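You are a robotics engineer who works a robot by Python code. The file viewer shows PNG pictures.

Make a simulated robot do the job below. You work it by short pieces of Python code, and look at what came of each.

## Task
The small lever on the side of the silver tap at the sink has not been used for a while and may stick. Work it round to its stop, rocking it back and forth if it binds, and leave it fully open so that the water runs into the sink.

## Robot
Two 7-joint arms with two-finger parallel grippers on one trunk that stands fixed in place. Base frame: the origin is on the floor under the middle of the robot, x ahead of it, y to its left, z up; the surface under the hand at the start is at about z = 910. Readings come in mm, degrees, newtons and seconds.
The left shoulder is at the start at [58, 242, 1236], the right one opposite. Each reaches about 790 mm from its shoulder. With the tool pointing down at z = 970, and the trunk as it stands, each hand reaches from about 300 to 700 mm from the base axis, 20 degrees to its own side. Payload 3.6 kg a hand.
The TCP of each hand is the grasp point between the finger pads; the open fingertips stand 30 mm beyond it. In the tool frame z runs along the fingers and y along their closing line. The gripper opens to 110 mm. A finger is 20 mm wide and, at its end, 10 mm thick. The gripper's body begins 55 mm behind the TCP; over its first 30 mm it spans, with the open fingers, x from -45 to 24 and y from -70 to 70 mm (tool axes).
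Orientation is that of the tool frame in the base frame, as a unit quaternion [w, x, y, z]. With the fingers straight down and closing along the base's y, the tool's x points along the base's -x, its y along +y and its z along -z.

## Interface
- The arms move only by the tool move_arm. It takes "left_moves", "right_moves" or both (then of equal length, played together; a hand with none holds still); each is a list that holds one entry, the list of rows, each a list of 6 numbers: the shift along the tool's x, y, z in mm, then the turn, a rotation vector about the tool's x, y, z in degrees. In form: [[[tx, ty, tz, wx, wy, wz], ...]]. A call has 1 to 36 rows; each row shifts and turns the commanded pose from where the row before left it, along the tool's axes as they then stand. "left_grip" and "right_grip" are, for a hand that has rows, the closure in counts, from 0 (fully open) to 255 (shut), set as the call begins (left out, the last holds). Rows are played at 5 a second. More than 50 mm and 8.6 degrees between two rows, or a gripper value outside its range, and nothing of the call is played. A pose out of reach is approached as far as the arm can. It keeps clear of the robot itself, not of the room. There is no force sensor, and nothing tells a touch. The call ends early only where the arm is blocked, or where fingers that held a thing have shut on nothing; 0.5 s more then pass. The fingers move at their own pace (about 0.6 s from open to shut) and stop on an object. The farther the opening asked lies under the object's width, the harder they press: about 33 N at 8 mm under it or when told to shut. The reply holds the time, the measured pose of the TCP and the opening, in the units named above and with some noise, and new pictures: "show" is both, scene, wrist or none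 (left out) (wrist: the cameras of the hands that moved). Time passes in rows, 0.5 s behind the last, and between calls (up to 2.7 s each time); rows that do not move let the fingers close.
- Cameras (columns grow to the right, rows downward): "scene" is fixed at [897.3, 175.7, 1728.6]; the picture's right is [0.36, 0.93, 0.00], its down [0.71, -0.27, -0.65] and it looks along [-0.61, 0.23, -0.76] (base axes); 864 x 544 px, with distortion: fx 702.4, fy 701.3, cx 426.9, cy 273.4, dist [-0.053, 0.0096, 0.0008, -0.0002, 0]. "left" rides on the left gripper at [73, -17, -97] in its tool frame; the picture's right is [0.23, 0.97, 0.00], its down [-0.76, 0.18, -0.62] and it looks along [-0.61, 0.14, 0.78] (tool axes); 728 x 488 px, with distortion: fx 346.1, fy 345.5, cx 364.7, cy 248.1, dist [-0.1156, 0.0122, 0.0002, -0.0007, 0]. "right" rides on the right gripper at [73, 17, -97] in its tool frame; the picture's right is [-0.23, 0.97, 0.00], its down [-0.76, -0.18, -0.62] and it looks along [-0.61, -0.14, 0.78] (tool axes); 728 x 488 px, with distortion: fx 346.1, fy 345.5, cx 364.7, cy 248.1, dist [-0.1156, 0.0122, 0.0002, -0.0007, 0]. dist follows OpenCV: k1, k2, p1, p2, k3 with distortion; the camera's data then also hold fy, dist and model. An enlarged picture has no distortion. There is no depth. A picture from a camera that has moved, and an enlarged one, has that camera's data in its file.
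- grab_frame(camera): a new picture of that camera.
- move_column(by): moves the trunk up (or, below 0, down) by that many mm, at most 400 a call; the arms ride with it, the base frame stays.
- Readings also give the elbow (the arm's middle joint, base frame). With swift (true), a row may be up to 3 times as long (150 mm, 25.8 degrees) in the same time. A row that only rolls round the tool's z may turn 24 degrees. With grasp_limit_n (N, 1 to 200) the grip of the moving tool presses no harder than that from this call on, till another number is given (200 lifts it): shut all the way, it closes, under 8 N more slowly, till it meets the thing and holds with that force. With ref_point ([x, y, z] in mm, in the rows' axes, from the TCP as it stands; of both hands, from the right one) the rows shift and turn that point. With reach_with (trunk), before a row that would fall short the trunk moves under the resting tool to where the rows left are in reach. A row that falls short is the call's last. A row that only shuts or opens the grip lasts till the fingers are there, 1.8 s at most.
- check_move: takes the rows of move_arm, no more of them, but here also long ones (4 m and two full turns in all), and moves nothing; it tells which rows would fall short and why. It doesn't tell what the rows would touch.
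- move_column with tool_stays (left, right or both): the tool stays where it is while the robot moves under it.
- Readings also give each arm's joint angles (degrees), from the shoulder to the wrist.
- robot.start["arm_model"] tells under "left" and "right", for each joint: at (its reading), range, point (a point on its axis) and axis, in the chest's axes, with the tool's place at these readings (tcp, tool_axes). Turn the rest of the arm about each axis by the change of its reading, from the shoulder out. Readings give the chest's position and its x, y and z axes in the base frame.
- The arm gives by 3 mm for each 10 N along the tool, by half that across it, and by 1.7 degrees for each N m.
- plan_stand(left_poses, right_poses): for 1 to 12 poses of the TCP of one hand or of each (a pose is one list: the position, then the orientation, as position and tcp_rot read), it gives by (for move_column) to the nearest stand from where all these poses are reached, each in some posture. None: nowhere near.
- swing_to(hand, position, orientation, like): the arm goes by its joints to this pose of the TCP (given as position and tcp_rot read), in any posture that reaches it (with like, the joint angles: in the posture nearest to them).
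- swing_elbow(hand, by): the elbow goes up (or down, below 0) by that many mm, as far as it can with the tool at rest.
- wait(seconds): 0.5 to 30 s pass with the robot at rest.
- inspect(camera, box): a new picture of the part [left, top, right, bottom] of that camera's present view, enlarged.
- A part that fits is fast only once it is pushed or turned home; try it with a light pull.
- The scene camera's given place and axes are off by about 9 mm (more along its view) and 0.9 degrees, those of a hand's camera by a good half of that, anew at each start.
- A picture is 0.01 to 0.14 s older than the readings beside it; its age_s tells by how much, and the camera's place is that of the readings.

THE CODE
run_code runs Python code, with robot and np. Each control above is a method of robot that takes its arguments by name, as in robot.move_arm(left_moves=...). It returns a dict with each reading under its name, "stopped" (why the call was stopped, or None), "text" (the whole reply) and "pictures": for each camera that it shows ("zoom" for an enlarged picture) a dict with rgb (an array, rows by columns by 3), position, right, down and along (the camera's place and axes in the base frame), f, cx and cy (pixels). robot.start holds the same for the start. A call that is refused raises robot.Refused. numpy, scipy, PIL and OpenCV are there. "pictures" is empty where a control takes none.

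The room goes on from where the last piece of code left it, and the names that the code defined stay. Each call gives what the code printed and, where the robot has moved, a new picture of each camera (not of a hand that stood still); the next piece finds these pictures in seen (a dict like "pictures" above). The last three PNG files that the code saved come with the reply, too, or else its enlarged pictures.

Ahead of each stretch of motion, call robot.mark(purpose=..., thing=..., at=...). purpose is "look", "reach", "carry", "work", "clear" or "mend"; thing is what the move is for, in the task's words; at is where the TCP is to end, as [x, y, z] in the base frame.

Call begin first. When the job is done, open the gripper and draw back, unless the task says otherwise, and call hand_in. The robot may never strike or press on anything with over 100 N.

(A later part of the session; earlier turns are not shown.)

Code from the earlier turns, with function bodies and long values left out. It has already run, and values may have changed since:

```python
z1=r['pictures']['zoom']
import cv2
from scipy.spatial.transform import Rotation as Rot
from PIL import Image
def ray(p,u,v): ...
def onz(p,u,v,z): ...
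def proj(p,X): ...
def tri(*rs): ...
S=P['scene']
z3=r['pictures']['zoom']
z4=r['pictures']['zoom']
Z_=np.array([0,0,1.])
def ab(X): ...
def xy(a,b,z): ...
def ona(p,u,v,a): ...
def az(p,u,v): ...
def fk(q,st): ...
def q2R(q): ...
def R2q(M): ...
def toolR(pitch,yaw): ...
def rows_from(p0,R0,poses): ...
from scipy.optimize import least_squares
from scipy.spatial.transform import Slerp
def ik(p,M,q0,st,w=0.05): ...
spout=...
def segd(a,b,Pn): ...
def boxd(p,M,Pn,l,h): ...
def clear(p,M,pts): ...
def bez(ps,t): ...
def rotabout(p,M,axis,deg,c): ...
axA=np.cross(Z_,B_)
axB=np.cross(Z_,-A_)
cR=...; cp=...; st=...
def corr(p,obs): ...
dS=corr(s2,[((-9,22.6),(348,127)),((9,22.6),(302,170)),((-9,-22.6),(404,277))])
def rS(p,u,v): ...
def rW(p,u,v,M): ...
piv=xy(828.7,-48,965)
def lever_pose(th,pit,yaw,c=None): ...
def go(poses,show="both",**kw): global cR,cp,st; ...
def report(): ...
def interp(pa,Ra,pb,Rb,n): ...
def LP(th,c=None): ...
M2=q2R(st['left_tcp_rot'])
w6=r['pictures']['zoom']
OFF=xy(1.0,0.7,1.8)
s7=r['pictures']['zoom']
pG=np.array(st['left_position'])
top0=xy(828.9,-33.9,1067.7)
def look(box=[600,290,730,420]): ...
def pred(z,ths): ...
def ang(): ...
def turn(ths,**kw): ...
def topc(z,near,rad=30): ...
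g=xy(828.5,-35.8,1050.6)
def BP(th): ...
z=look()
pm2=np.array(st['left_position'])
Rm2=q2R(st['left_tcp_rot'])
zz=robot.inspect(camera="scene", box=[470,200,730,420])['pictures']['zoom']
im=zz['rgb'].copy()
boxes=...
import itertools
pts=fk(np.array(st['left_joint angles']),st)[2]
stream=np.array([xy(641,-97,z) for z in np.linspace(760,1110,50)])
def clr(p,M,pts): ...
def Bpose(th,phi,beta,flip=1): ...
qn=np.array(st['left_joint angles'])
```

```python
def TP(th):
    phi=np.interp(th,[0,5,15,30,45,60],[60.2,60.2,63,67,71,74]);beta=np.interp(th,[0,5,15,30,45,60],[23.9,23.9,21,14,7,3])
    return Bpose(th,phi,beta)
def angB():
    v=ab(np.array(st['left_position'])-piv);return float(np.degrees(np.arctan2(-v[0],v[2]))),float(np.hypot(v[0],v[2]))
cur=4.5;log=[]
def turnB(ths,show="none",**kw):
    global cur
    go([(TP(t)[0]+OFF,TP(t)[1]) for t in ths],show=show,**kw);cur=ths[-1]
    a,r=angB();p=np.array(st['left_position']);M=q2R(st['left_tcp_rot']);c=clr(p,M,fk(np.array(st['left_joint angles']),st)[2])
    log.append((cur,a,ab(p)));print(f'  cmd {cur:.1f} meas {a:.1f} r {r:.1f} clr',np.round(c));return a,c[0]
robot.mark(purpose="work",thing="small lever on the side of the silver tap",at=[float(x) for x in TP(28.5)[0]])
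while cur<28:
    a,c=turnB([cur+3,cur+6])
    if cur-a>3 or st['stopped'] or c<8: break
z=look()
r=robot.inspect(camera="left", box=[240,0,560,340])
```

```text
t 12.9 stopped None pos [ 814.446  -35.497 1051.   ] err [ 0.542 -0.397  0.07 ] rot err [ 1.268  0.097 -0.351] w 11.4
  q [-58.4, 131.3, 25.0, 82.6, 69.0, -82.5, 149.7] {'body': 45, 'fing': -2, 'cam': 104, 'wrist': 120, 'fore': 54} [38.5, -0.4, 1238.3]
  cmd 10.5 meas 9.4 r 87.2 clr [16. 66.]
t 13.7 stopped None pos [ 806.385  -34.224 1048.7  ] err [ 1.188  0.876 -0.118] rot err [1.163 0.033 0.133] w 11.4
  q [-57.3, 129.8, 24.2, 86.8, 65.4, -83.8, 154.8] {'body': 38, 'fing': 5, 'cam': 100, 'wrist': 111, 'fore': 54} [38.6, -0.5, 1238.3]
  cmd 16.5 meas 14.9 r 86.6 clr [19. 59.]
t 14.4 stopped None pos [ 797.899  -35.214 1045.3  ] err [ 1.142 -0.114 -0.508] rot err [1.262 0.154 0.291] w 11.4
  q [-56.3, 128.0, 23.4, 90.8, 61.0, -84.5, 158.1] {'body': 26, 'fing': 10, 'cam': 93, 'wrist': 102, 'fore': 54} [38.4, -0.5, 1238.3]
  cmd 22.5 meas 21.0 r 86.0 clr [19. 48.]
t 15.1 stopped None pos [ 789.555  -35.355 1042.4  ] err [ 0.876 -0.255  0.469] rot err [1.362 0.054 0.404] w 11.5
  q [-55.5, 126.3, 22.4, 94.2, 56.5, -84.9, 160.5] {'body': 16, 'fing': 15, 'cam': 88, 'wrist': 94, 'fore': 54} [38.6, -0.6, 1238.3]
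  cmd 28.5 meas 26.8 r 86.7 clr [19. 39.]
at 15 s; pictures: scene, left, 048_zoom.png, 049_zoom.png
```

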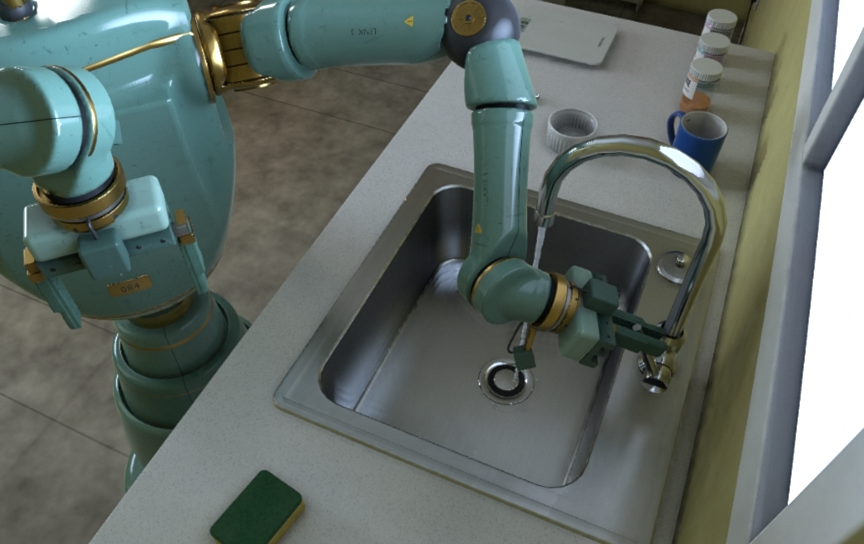

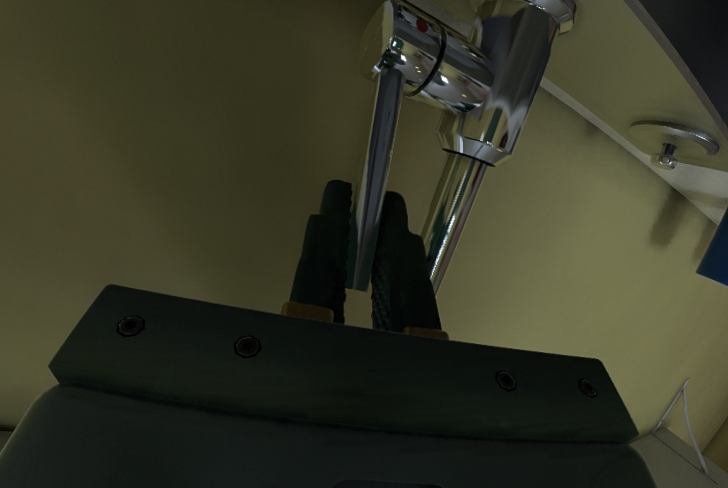

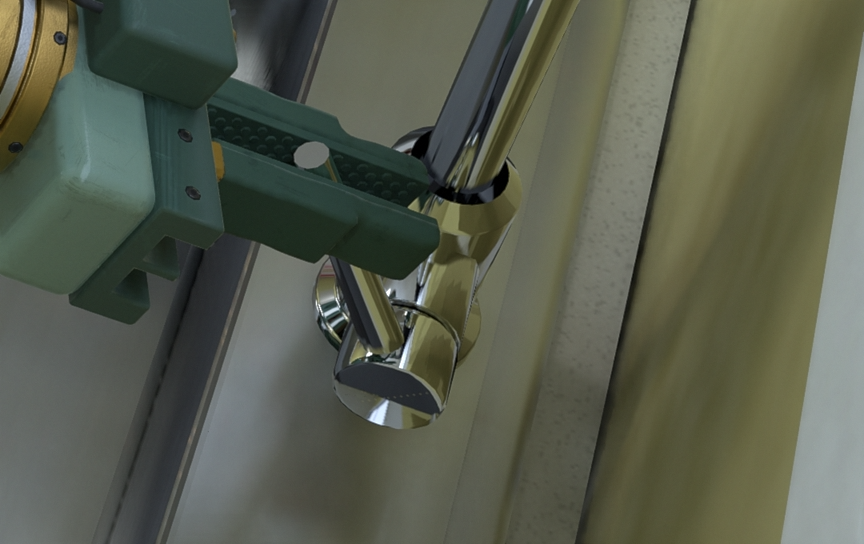

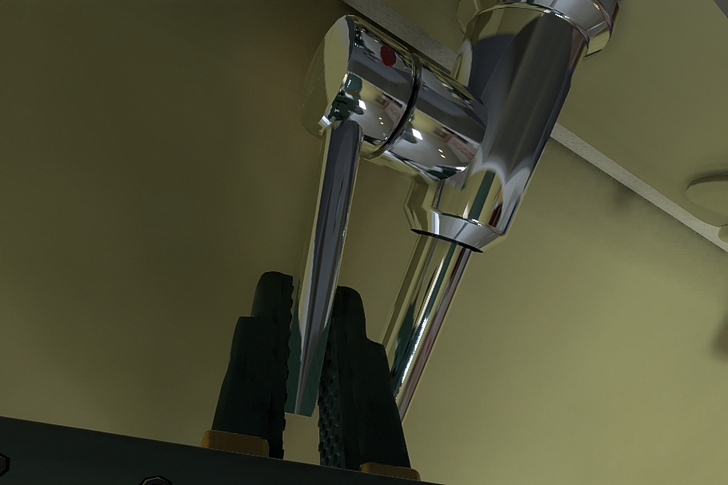

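```python
def levang(z,u,v):
    ths=np.arange(-10,120,.1);X=piv+Rot.from_rotvec(np.outer(np.radians(ths),axB)).apply(top0-piv)
    uv=proj(z,X-dS);d=np.linalg.norm(uv-[u,v],axis=1);return round(ths[d.argmin()],1),round(d.min(),1)
print(levang(z,311,155))
wat27=robot.inspect(camera="scene", box=[500,195,580,275])['pictures']['zoom']
robot.mark(purpose="work",thing="small lever on the side of the silver tap",at=[float(x) for x in TP(58.5)[0]])
while cur<58:
    a,c=turnB([cur+3,cur+6])
    if cur-a>3.2 or st['stopped'] or c<8: break
z=look()
r=robot.inspect(camera="left", box=[240,0,560,340])
```

```text
(np.float64(26.2), np.float64(1.8))
t 16.3 stopped None pos [ 781.565  -35.285 1038.1  ] err [ 0.514 -0.185  0.868] rot err [1.117 0.172 0.518] w 11.4
  q [-55.6, 124.0, 22.5, 97.5, 51.4, -86.0, 162.2] {'body': 7, 'fing': 21, 'cam': 85, 'wrist': 87, 'fore': 56} [38.6, -0.5, 1238.3]
  cmd 34.5 meas 32.8 r 87.0 clr [21. 30.]
t 17.1 stopped None pos [ 775.484  -33.87  1033.1  ] err [1.529 1.23  1.339] rot err [1.108 0.588 0.607] w 11.4
  q [-55.7, 122.7, 21.4, 99.9, 46.5, -86.6, 163.4] {'body': 1, 'fing': 24, 'cam': 86, 'wrist': 83, 'fore': 59} [38.7, -0.9, 1238.3]
  cmd 40.5 meas 38.0 r 86.4 clr [24. 23.]
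t 17.7 stopped None pos [ 771.241  -35.002 1030.2  ] err [3.771 0.098 4.622] rot err [0.84  0.138 1.237] w 11.5
  q [-55.6, 121.9, 20.2, 101.3, 42.7, -86.0, 162.9] {'body': -3, 'fing': 25, 'cam': 84, 'wrist': 79, 'fore': 61} [38.2, -0.9, 1238.5]
  cmd 46.5 meas 41.4 r 86.9 clr [26. 17.]
at 18 s; pictures: scene, left, 051_zoom.png, 055_zoom.png, 056_zoom.png
```

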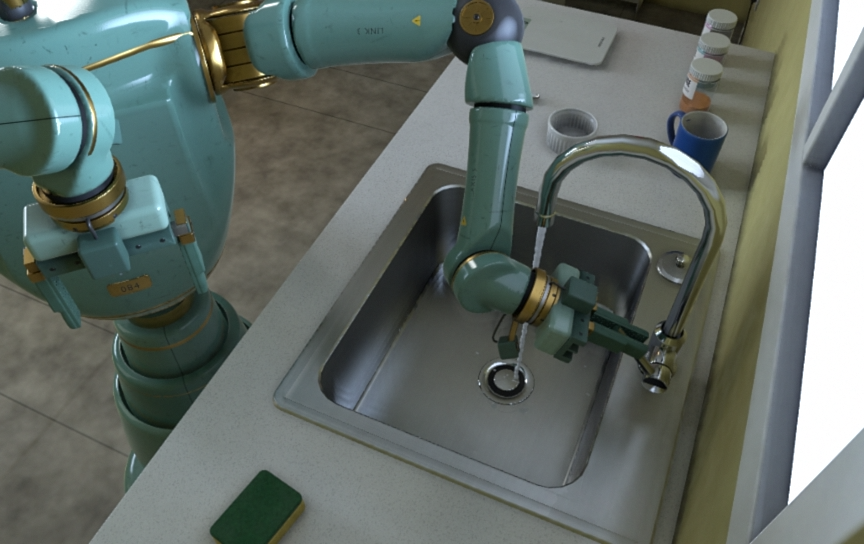

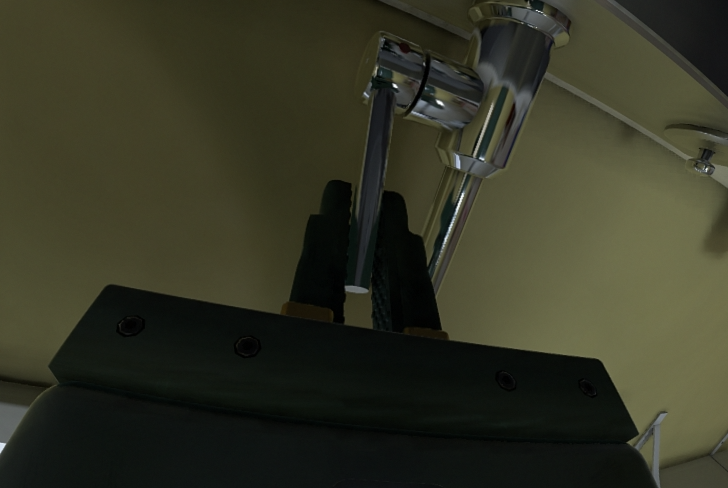

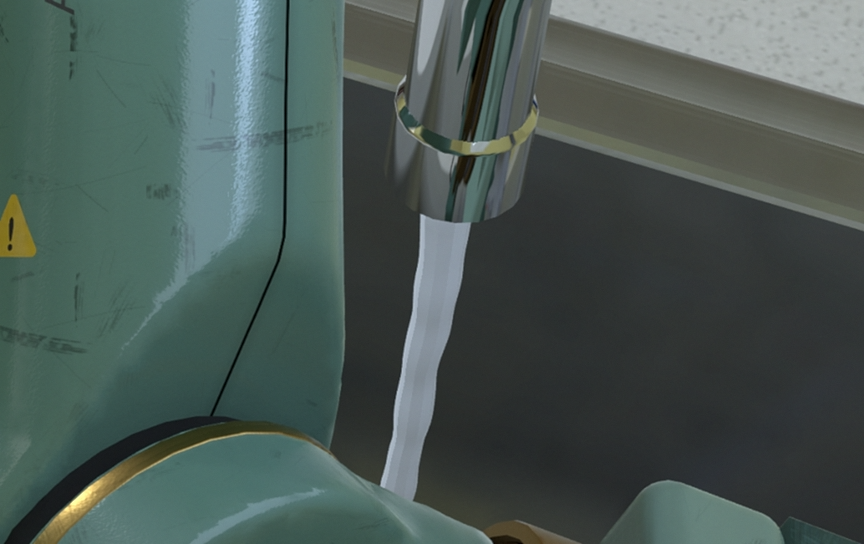

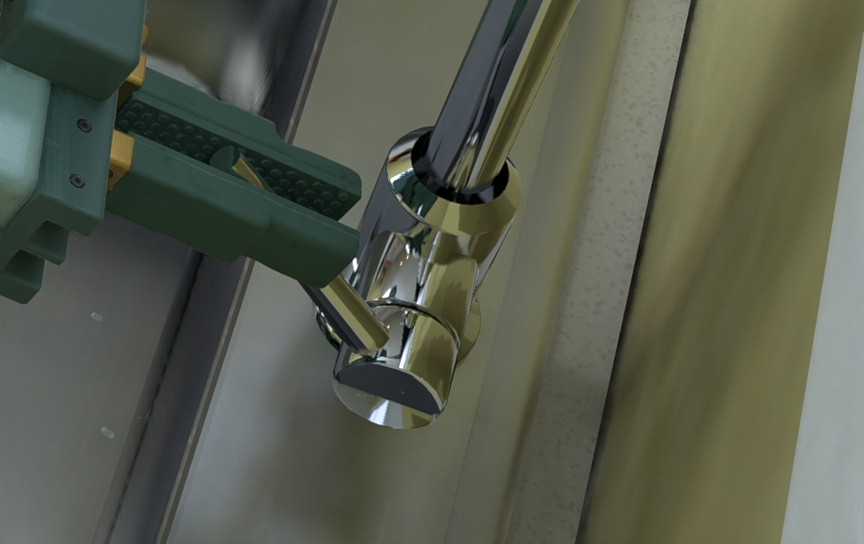

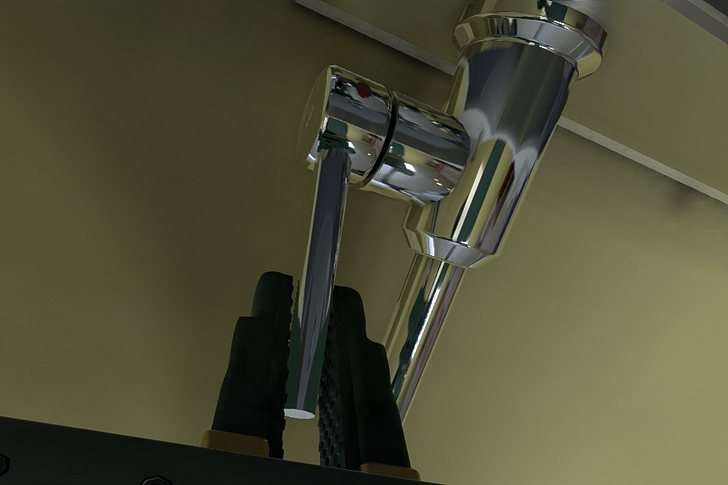

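```python
print(levang(z,225,158))
wat41=robot.inspect(camera="scene", box=[500,195,580,275])['pictures']['zoom']
robot.mark(purpose="work",thing="small lever on the side of the silver tap",at=[float(x) for x in TP(46.5)[0]])
a,c=turnB([40,33,28,28,33,39,43,46.5])
z=look()
r=robot.inspect(camera="left", box=[240,0,560,340])
```

```text
(np.float64(40.9), np.float64(0.1))
t 19.5 stopped None pos [ 771.383  -35.002 1029.9  ] err [3.913 0.098 4.322] rot err [0.673 0.352 1.167] w 11.4
  q [-55.9, 121.7, 20.6, 101.4, 42.6, -86.4, 163.0] {'body': -3, 'fing': 25, 'cam': 84, 'wrist': 80, 'fore': 61} [38.5, -0.4, 1238.5]
  cmd 46.5 meas 41.4 r 86.6 clr [26. 17.]
at 19 s; pictures: scene, 058_zoom.png, 060_zoom.png, 061_zoom.png
```

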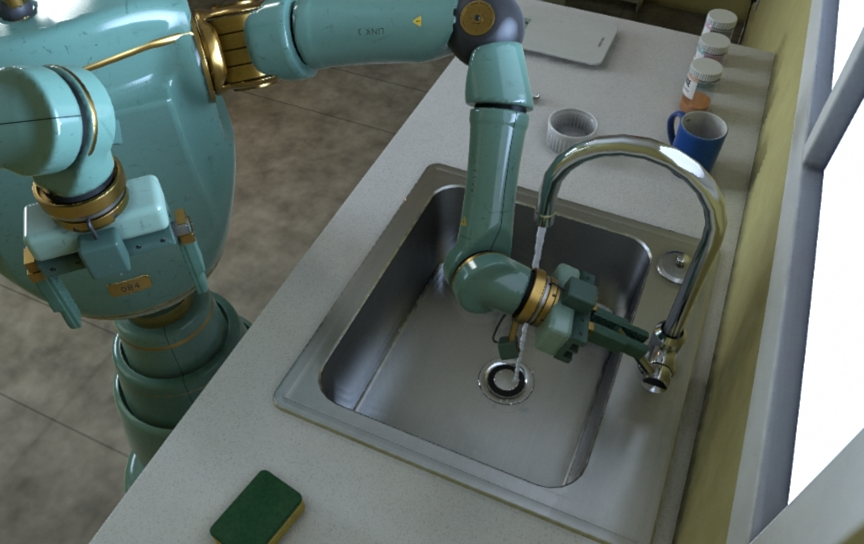

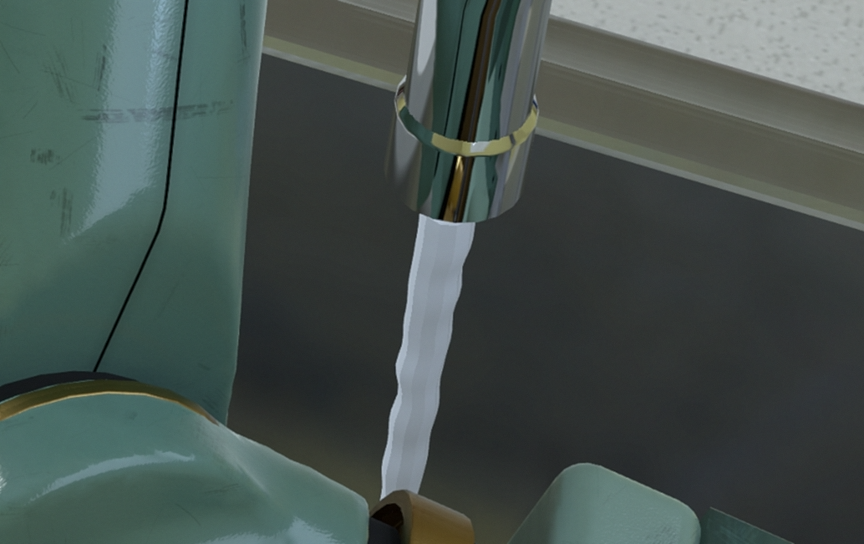

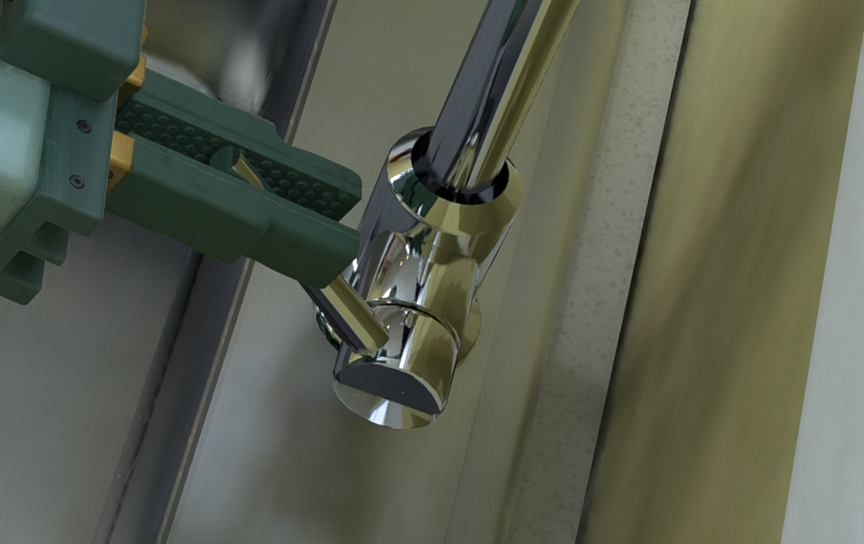

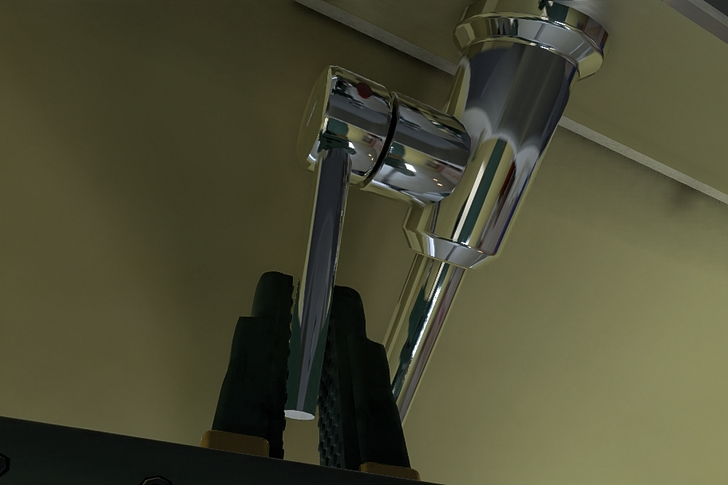

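```python
Mn=q2R(st['left_tcp_rot'])
h1=robot.inspect(camera="left", box=[340,10,500,140])['pictures']['zoom']
h2=robot.inspect(camera="scene", box=[600,320,690,400])['pictures']['zoom']
def width(z):
    im=z['rgb'].astype(float).mean(2);return [int((im[v,350:520]>105).sum()) for v in range(230,480,20)]
print(width(wat27),np.mean(width(wat27)),width(wat41),np.mean(width(wat41)),wat41['f'],(xy(641,-97,1100)-S['position'])@S['along'])
Pp=np.array([l[2] for l in log]+[ab(pG)])
s=least_squares(lambda x:np.hypot(Pp[:,0]-x[0],Pp[:,2]-x[1])-x[2],[828,965,86]);print(s.x)
```

```text
[50, 47, 47, 46, 42, 42, 40, 36, 39, 39, 35, 34, 34] 40.84615384615385 [57, 55, 52, 53, 49, 49, 47, 46, 41, 47, 43, 43, 43] 48.07692307692308 4751.0 869.6535108804392
[824.871 971.771  79.021]
at 19 s; pictures: 063_zoom.png, 064_zoom.png
```

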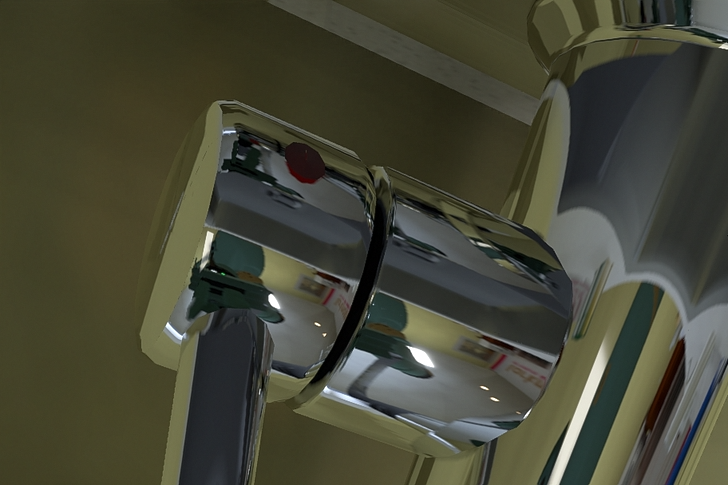

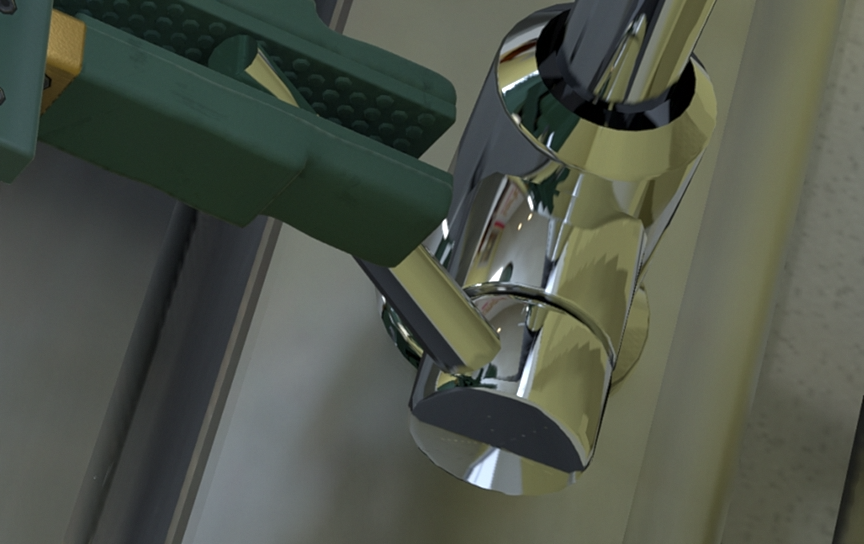

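```python
robot.mark(purpose="work",thing="small lever on the side of the silver tap",at=[float(x) for x in TP(47)[0]])
for k in range(3):
    a,c=turnB([40,32,24,22,28,35,41,44.5,47])
    if a>43 or st['stopped']: break
z=look()
```

```text
t 21.5 stopped None pos [ 771.241  -35.002 1029.8  ] err [4.282 0.098 4.767] rot err [ 0.93  -0.047  1.227] w 11.4
  q [-55.7, 121.5, 20.7, 101.5, 42.4, -86.2, 162.4] {'body': -2, 'fing': 25, 'cam': 84, 'wrist': 80, 'fore': 61} [38.7, -0.4, 1238.5]
  cmd 47.0 meas 41.6 r 86.6 clr [26. 17.]
t 23.7 stopped None pos [ 771.1    -35.002 1029.7  ] err [4.14  0.098 4.667] rot err [0.787 0.104 1.111] w 11.4
  q [-55.6, 121.8, 20.1, 101.5, 42.4, -86.1, 163.0] {'body': -3, 'fing': 25, 'cam': 84, 'wrist': 79, 'fore': 61} [38.6, -0.5, 1238.7]
  cmd 47.0 meas 41.7 r 86.6 clr [26. 16.]
t 25.8 stopped None pos [ 770.817  -35.002 1029.6  ] err [3.857 0.098 4.567] rot err [0.787 0.104 1.111] w 11.4
  q [-55.8, 121.7, 20.4, 101.5, 42.4, -86.4, 163.0] {'body': -3, 'fing': 25, 'cam': 84, 'wrist': 79, 'fore': 61} [38.6, -0.4, 1238.7]
  cmd 47.0 meas 41.9 r 86.7 clr [26. 16.]
at 26 s; pictures: scene, 068_zoom.png
```

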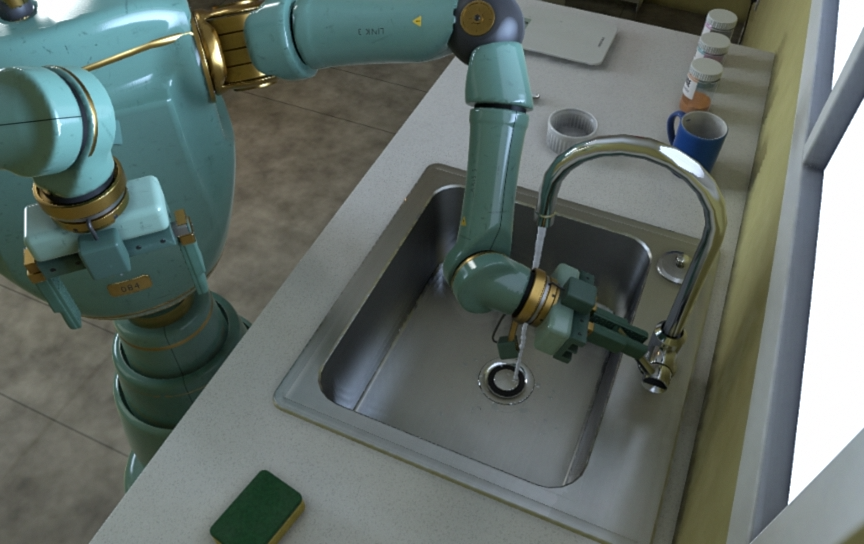

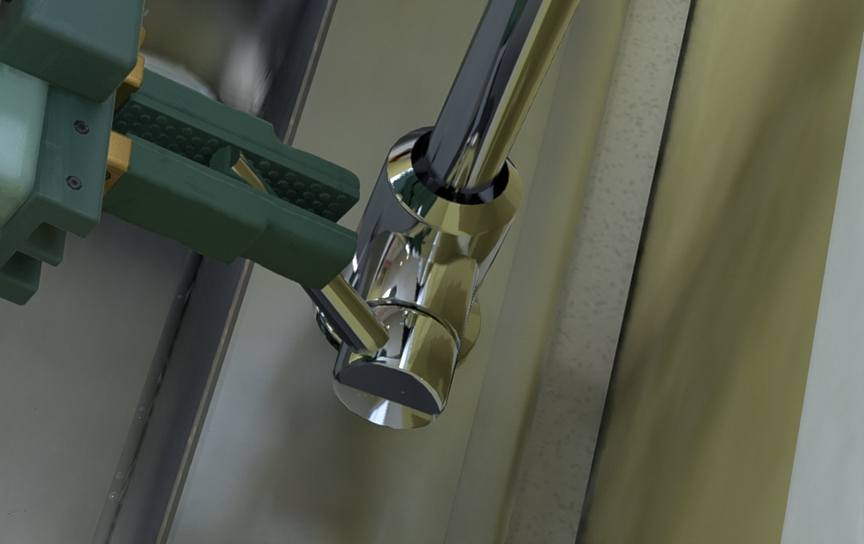

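```python
h3=robot.inspect(camera="scene", box=[600,320,690,400])['pictures']['zoom']
def shift(a,b,box):
    l,t,r_,bo=box
    A1=a['rgb'][t:bo,l:r_].astype(np.float32).mean(2);B1=b['rgb'][t:bo,l:r_].astype(np.float32).mean(2)
    return cv2.findTransformECC(A1,B1,np.eye(2,3,dtype=np.float32),cv2.MOTION_TRANSLATION)[1][:,2]
print('rod shift px',shift(h2,h3,(395,285,470,340)),shift(h2,h3,(240,40,285,90)),'fixed body',shift(h2,h3,(500,30,700,170)))
ws=[]
for k in range(10):
    zz=robot.inspect(camera="scene", box=[490,205,580,395])['pictures']['zoom'];ws.append(zz['rgb'].astype(float))
print([round(np.abs(w-ws[0]).mean(),2) for w in ws])
Image.fromarray(np.mean(ws,0).astype(np.uint8)).save('wavg.png')
Image.fromarray(h3['rgb']).save('h3.png')
```

```text
rod shift px [0.063 0.05 ] [-0.294  0.741] fixed body [0.026 0.051]
[np.float64(0.0), np.float64(0.94), np.float64(0.94), np.float64(0.94), np.float64(0.94), np.float64(0.94), np.float64(0.94), np.float64(0.94), np.float64(0.94), np.float64(0.94)]
at 26 s; pictures: wavg.png, h3.png
```

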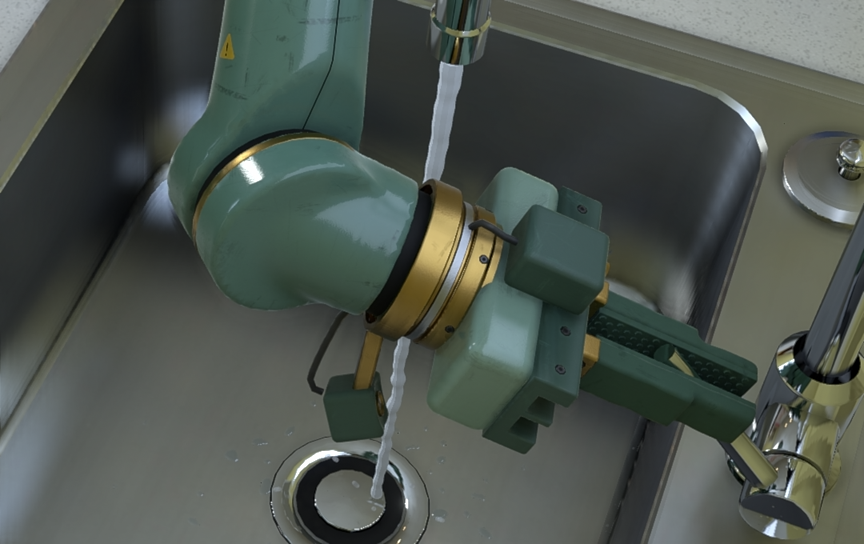

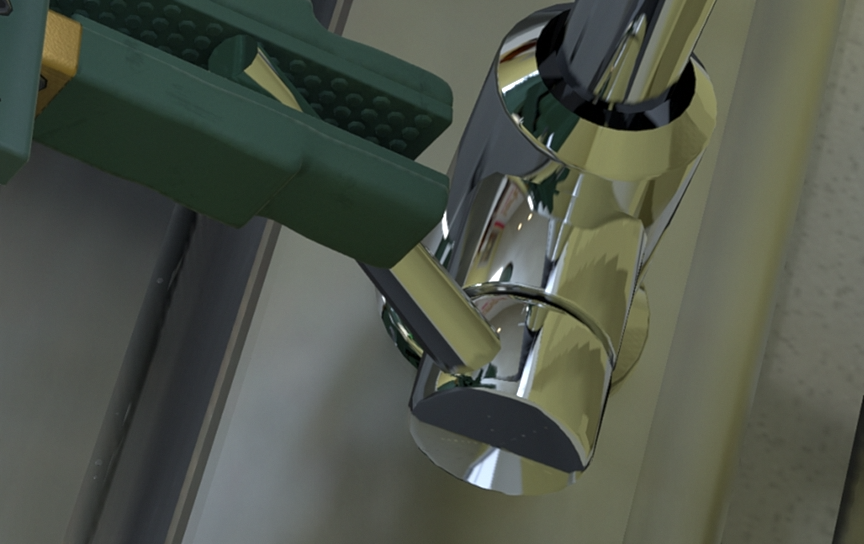

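```python
Xh,e=tri(rW(h1,335,286,Mn),rS(h2,518,361));print('hub groove centre',ab(Xh),e)
Mn2=q2R(st['left_tcp_rot'])
t1=robot.inspect(camera="left", box=[315,250,400,320])['pictures']['zoom']
im=t1['rgb'].astype(float).mean(2);m=(im>0.6*im.max()).astype(np.uint8)
n,lab,stt,cen=cv2.connectedComponentsWithStats(m);k=1+stt[1:,4].argmax();print(cen[k],stt[k])
Xt,e=tri(rW(t1,*cen[k],Mn2),rS(h3,233,57));print('top',ab(Xt),e)
X0,e=tri(rW(w6,316,469,M2),rS(z3,511,128));print('top0',ab(X0),e)
for X in (X0,Xt):
    v=ab(X-Xh);print(np.degrees(np.arctan2(-v[0],v[2])),np.hypot(v[0],v[2]))
```

```text
hub groove centre [828.818 -52.899 962.89 ] [2.9935628371499376, 2.99356283714991]
[352.126 282.936] [ 279  256  158   52 5744]
top [ 761.736  -33.866 1042.029] [0.15260452992359105, 0.15260452992360446]
top0 [ 829.046  -34.06  1067.152] [0.5533120371818279, 0.5533120371817258]
-0.12491319362931391 104.26262377512421
40.28629366491429 103.74540972994764
at 26 s; pictures: 081_zoom.png
```

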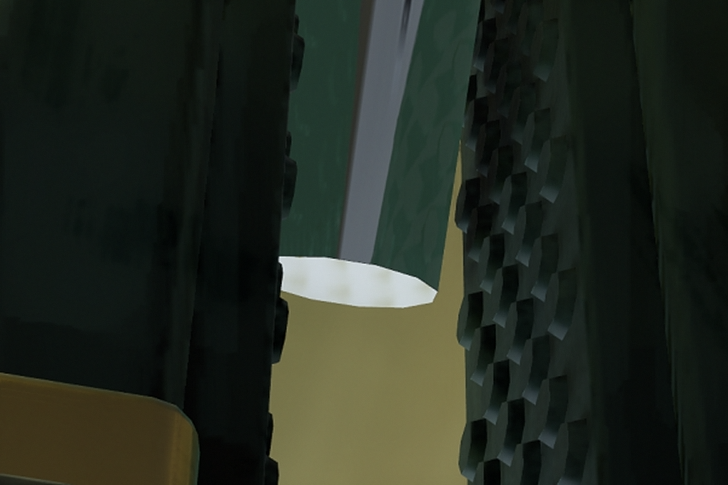

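```python
robot.mark(purpose="work",thing="small lever on the side of the silver tap",at=[float(x) for x in TP(41)[0]])
a,c=turnB([40,31,22,13,7])
zb=look();wat8=robot.inspect(camera="scene", box=[500,195,580,275])['pictures']['zoom']
if not st['stopped'] and a<12:
    a,c=turnB([13,22,31,38,43,46,48])
z=look()
```

```text
t 27.4 stopped None pos [ 815.223  -35.002 1049.   ] err [-3.846  0.098 -2.738] rot err [-0.332 -0.701  0.042] w 11.4
  q [-58.8, 130.6, 26.9, 81.6, 70.9, -82.2, 147.1] {'body': 48, 'fing': -2, 'cam': 106, 'wrist': 122, 'fore': 53} [38.4, -0.8, 1238.5]
  cmd 7.0 meas 9.1 r 85.1 clr [17. 68.]
t 29.4 stopped None pos [ 770.817  -35.002 1029.7  ] err [4.864 0.098 5.771] rot err [0.995 0.182 1.226] w 11.4
  q [-55.3, 122.6, 18.9, 101.7, 42.2, -86.1, 163.9] {'body': -3, 'fing': 25, 'cam': 84, 'wrist': 80, 'fore': 62} [38.3, -0.5, 1238.8]
  cmd 48.0 meas 41.8 r 86.8 clr [27. 16.]
at 30 s; pictures: scene, 083_zoom.png, 084_zoom.png, 086_zoom.png
```

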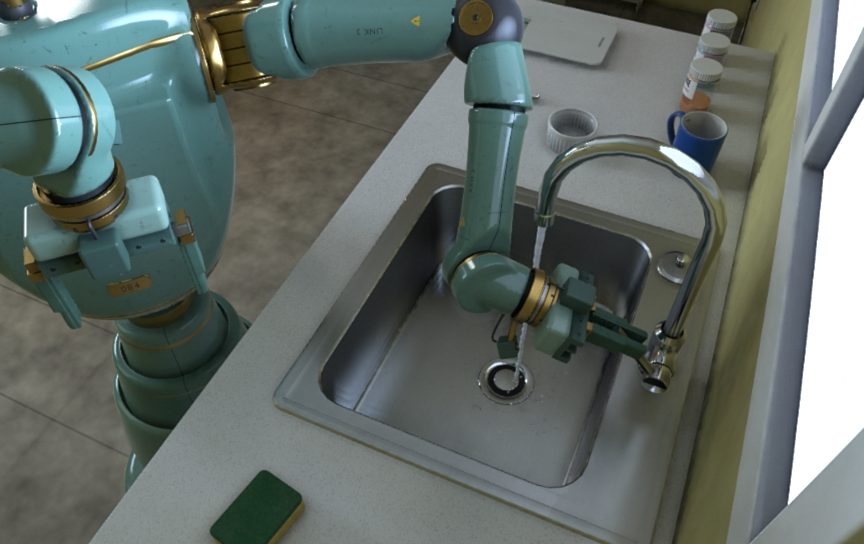

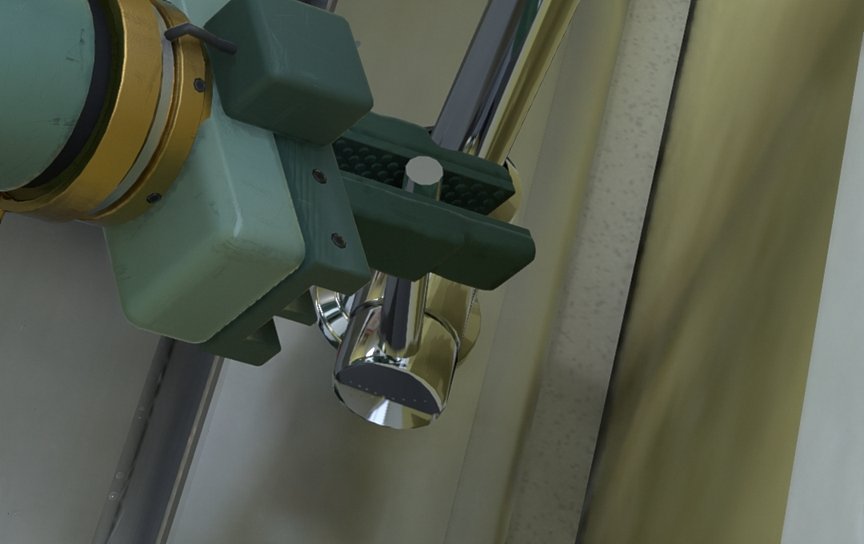

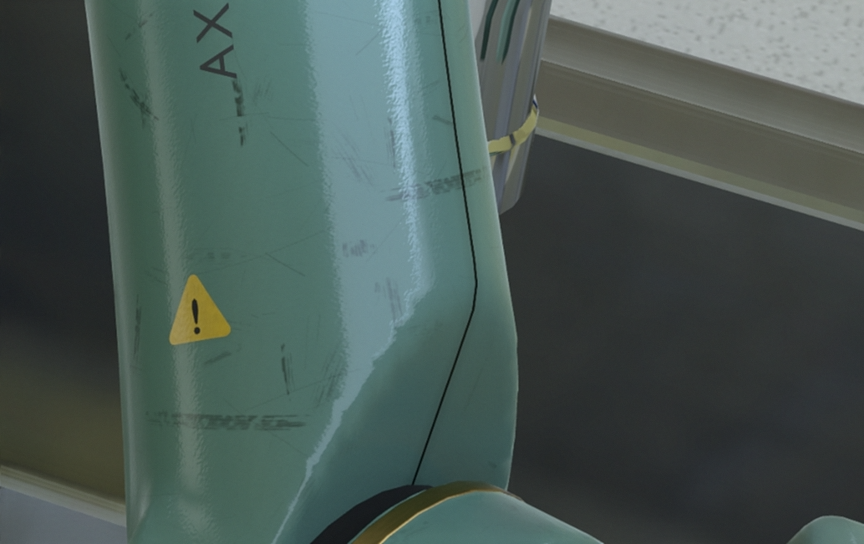

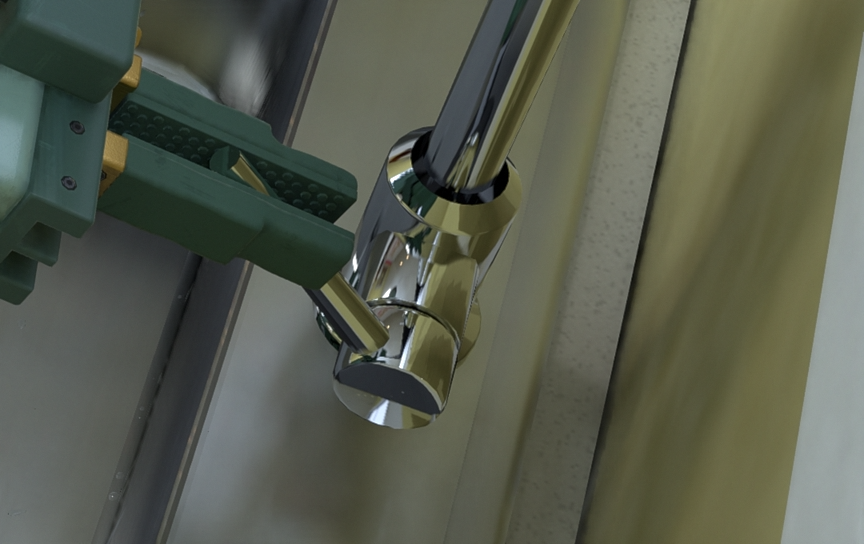

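```python
h4=robot.inspect(camera="scene", box=[600,320,690,400])['pictures']['zoom']
print('rod shift px',shift(h2,h4,(395,285,470,340)))
pa,Ma=TP(43.5);pa=pa+OFF
Me=toolR(30,22);pe=xy(665,65,1115)
s_=Slerp([0,1],Rot.from_matrix([Ma,Me]));n=9
ts=[min(1,(1-np.cos(np.pi*i/n))/2*0.6+0.4*i/n) for i in range(1,n+1)]
def outp(t): return bez([pa,pa+xy(-60,12,32),pe],t),s_(t).as_matrix()
rodpts=np.array([xy(828.8,-39.5,963)*(1-t)+Xt*t for t in np.linspace(0,1,40)])
q=np.array(st['left_joint angles'])
for t in np.linspace(0,1,14):
    p,M=outp(t);q,e=ik(p,M,q,st)
    print(round(t,2),ab(p).round(),q.round(),round(e,1),np.round(clr(p,M,fk(q,st)[2])),'rod',round(min(boxd(p,M,rodpts,[-10,27,-55],[10,45,30]),boxd(p,M,rodpts,[-10,-45,-55],[10,-27,30]))-6))
outpath=[outp(t) for t in ts]
print(robot.check_move(left_moves=[rows_from(cp,cR,[(pa,Ma)]+outpath)])['text'])
```

```text
rod shift px [-0.031 -0.057]
0.0 [ 771.  -35. 1029.] [-55. 122.  19. 101.  43. -84. 164.] 0.0 [25. 17.] rod 20
0.08 [ 761.  -33. 1034.] [-54. 122.  20. 103.  46. -87. 164.] 0.0 [23. 15.] rod 21
0.15 [ 753.  -30. 1039.] [-52. 122.  20. 105.  49. -89. 164.] 0.0 [18. 16.] rod 19
0.23 [ 744.  -26. 1045.] [-51. 123.  20. 107.  52. -91. 164.] 0.0 [18. 16.] rod 17
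0.31 [ 735.  -21. 1051.] [-50. 123.  21. 109.  56. -94. 164.] 0.0 [21. 18.] rod 14
0.38 [ 727.  -15. 1057.] [-49. 124.  22. 110.  60. -96. 164.] 0.0 [22. 22.] rod 14
0.46 [ 718.   -8. 1063.] [-48. 126.  22. 111.  64. -98. 165.] 0.0 [26. 28.] rod 20
0.54 [ 710.   -0. 1070.] [ -48.  127.   23.  112.   68. -100.  165.] 0.0 [32. 34.] rod 30
0.62 [ 702.    8. 1077.] [ -47.  129.   24.  112.   72. -102.  166.] 0.0 [40. 43.] rod 41
0.69 [ 694.   18. 1084.] [ -47.  131.   25.  112.   76. -103.  166.] 0.0 [52. 55.] rod 54
0.77 [ 687.   28. 1091.] [ -46.  133.   27.  112.   81. -104.  167.] 0.0 [65. 70.] rod 67
0.85 [ 679.   40. 1099.] [ -46.  136.   28.  111.   85. -105.  167.] 0.0 [79. 85.] rod 81
0.92 [ 672.   52. 1107.] [ -45.  138.   29.  110.   90. -106.  167.] 0.0 [ 94. 102.] rod 95
1.0 [ 665.   65. 1115.] [ -45.  141.   30.  109.   94. -107.  167.] 0.0 [109. 120.] rod 111
every row is in reach
at 31 s; pictures: scene, 088_zoom.png
```

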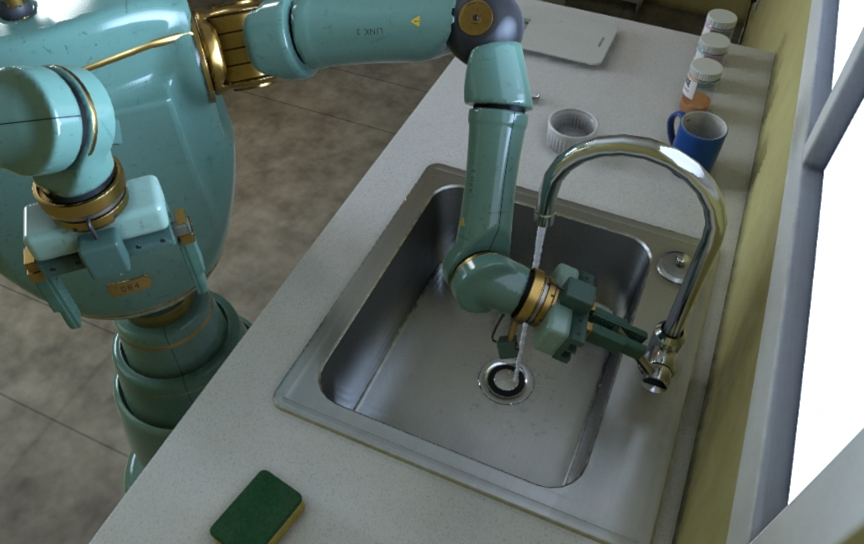

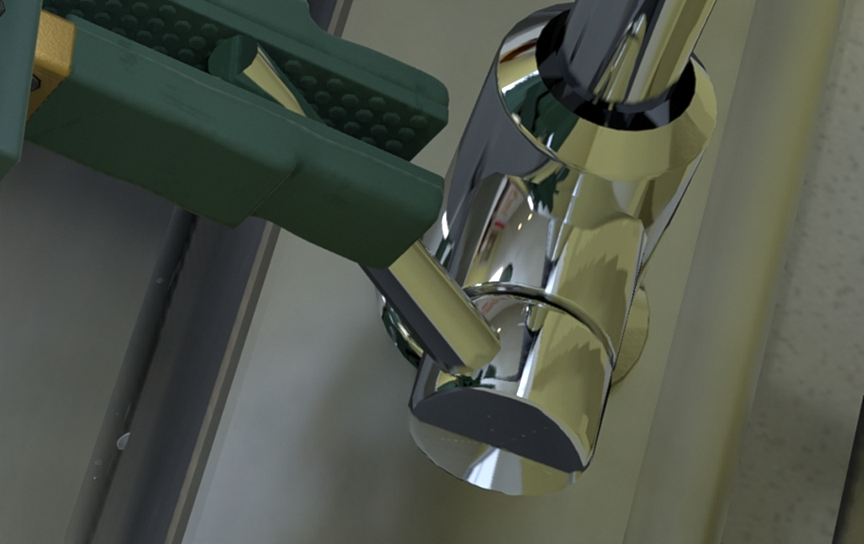

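```python
robot.mark(purpose="clear",thing="small lever on the side of the silver tap",at=[float(x) for x in pe])
pb,Mb=TP(44.5)
go([(pb+OFF,Mb),(pa,Ma)],left_grip=100,show="none")
if st['left_gripper_width']>50:
    go(outpath)
h5=robot.inspect(camera="scene", box=[600,320,690,400])['pictures']['zoom']
print('rod shift px',shift(h2,h5,(395,285,470,340)))
zs=robot.inspect(camera="scene", box=[500,110,760,400])['pictures']['zoom']
print('spout shift',shift(z4,zs,(245,110,310,205)))
```

```text
t 32.3 stopped None pos [ 769.756  -32.81  1027.1  ] err [-0.875  2.29  -1.654] rot err [-0.12   0.275  0.076] w 66.3
  q [-55.4, 122.2, 19.7, 101.6, 42.8, -85.3, 164.8] {'body': -2, 'fing': 28, 'cam': 87, 'wrist': 81, 'fore': 62} [38.8, -0.7, 1238.6]
t 34.7 stopped None pos [ 665.175   67.104 1115.2  ] err [0.175 2.104 0.2  ] rot err [-0.154 -0.016  0.044] w 66.3
  q [-47.0, 138.9, 34.2, 109.1, 94.7, -111.2, 167.7] {'body': 98, 'fing': 81, 'cam': 175, 'wrist': 214, 'fore': 167} [38.2, 1.0, 1237.9]
rod shift px [ 0.466 -0.602]
spout shift [-0.006  0.071]
at 35 s; pictures: scene, left, 093_zoom.png, 094_zoom.png
```

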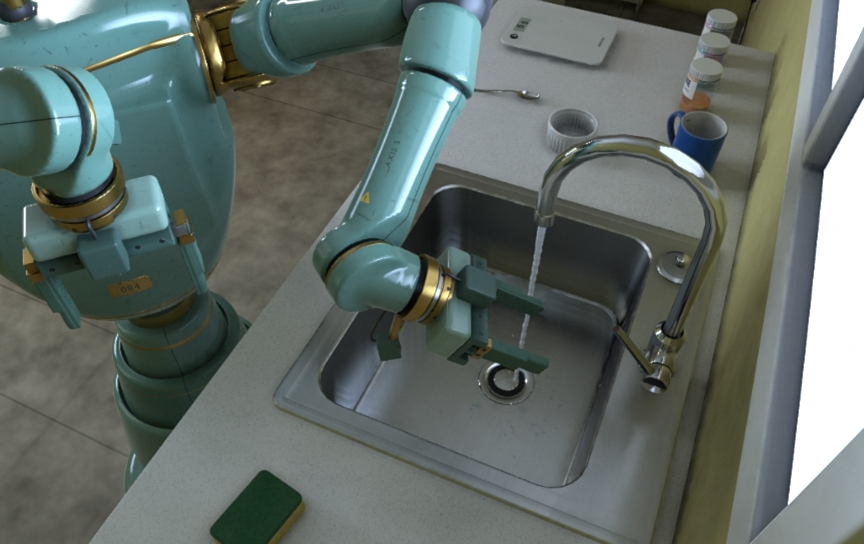

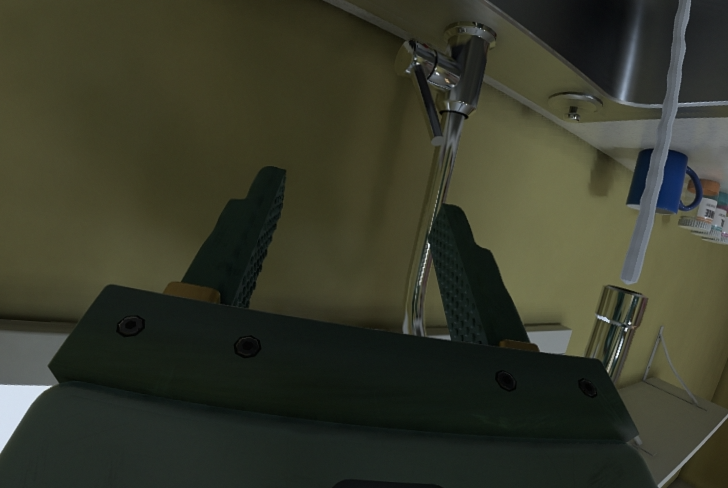

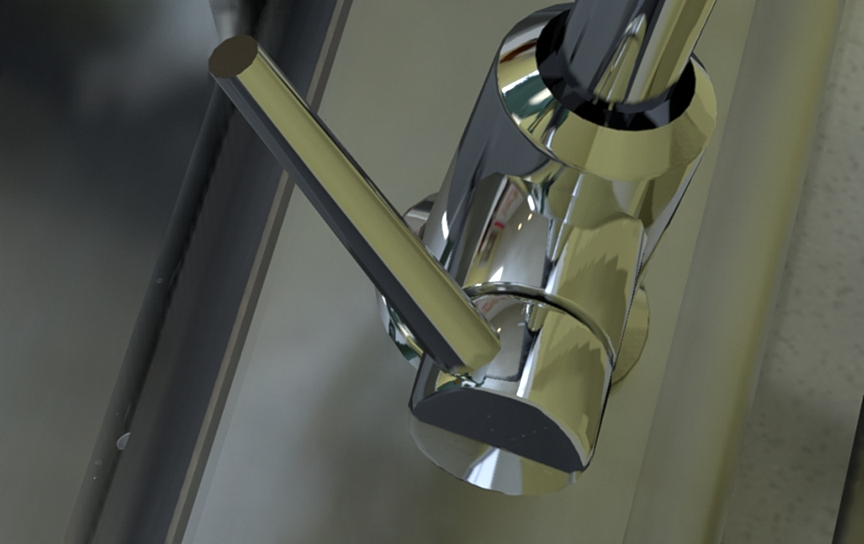

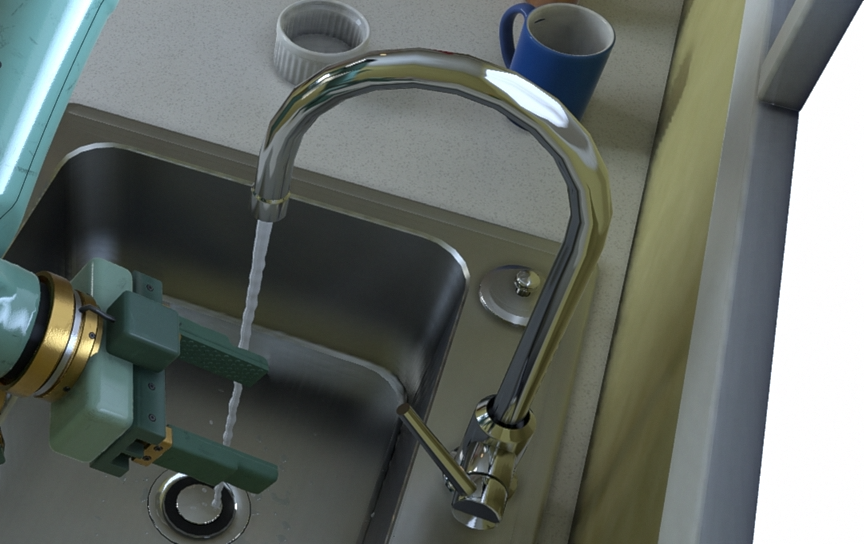

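```python
h6=robot.inspect(camera="scene", box=[600,320,690,400])['pictures']['zoom']
print('tip shift px',shift(h5,h6,(195,25,300,120)),levang(h6,233,57))
```

```text
tip shift px [-0.    -0.001] (np.float64(41.0), np.float64(2.2))
at 35 s; pictures: 096_zoom.png
```

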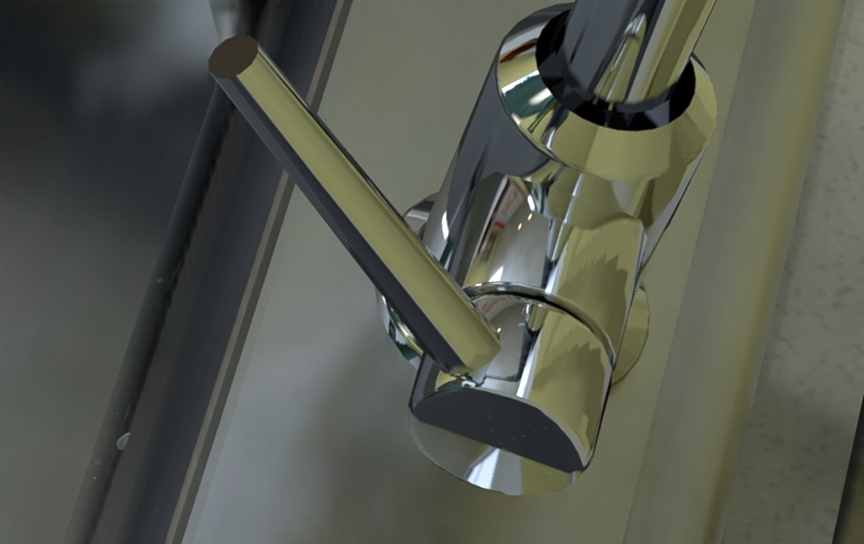

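Request:
hand_in()

```text
Handed in.
```

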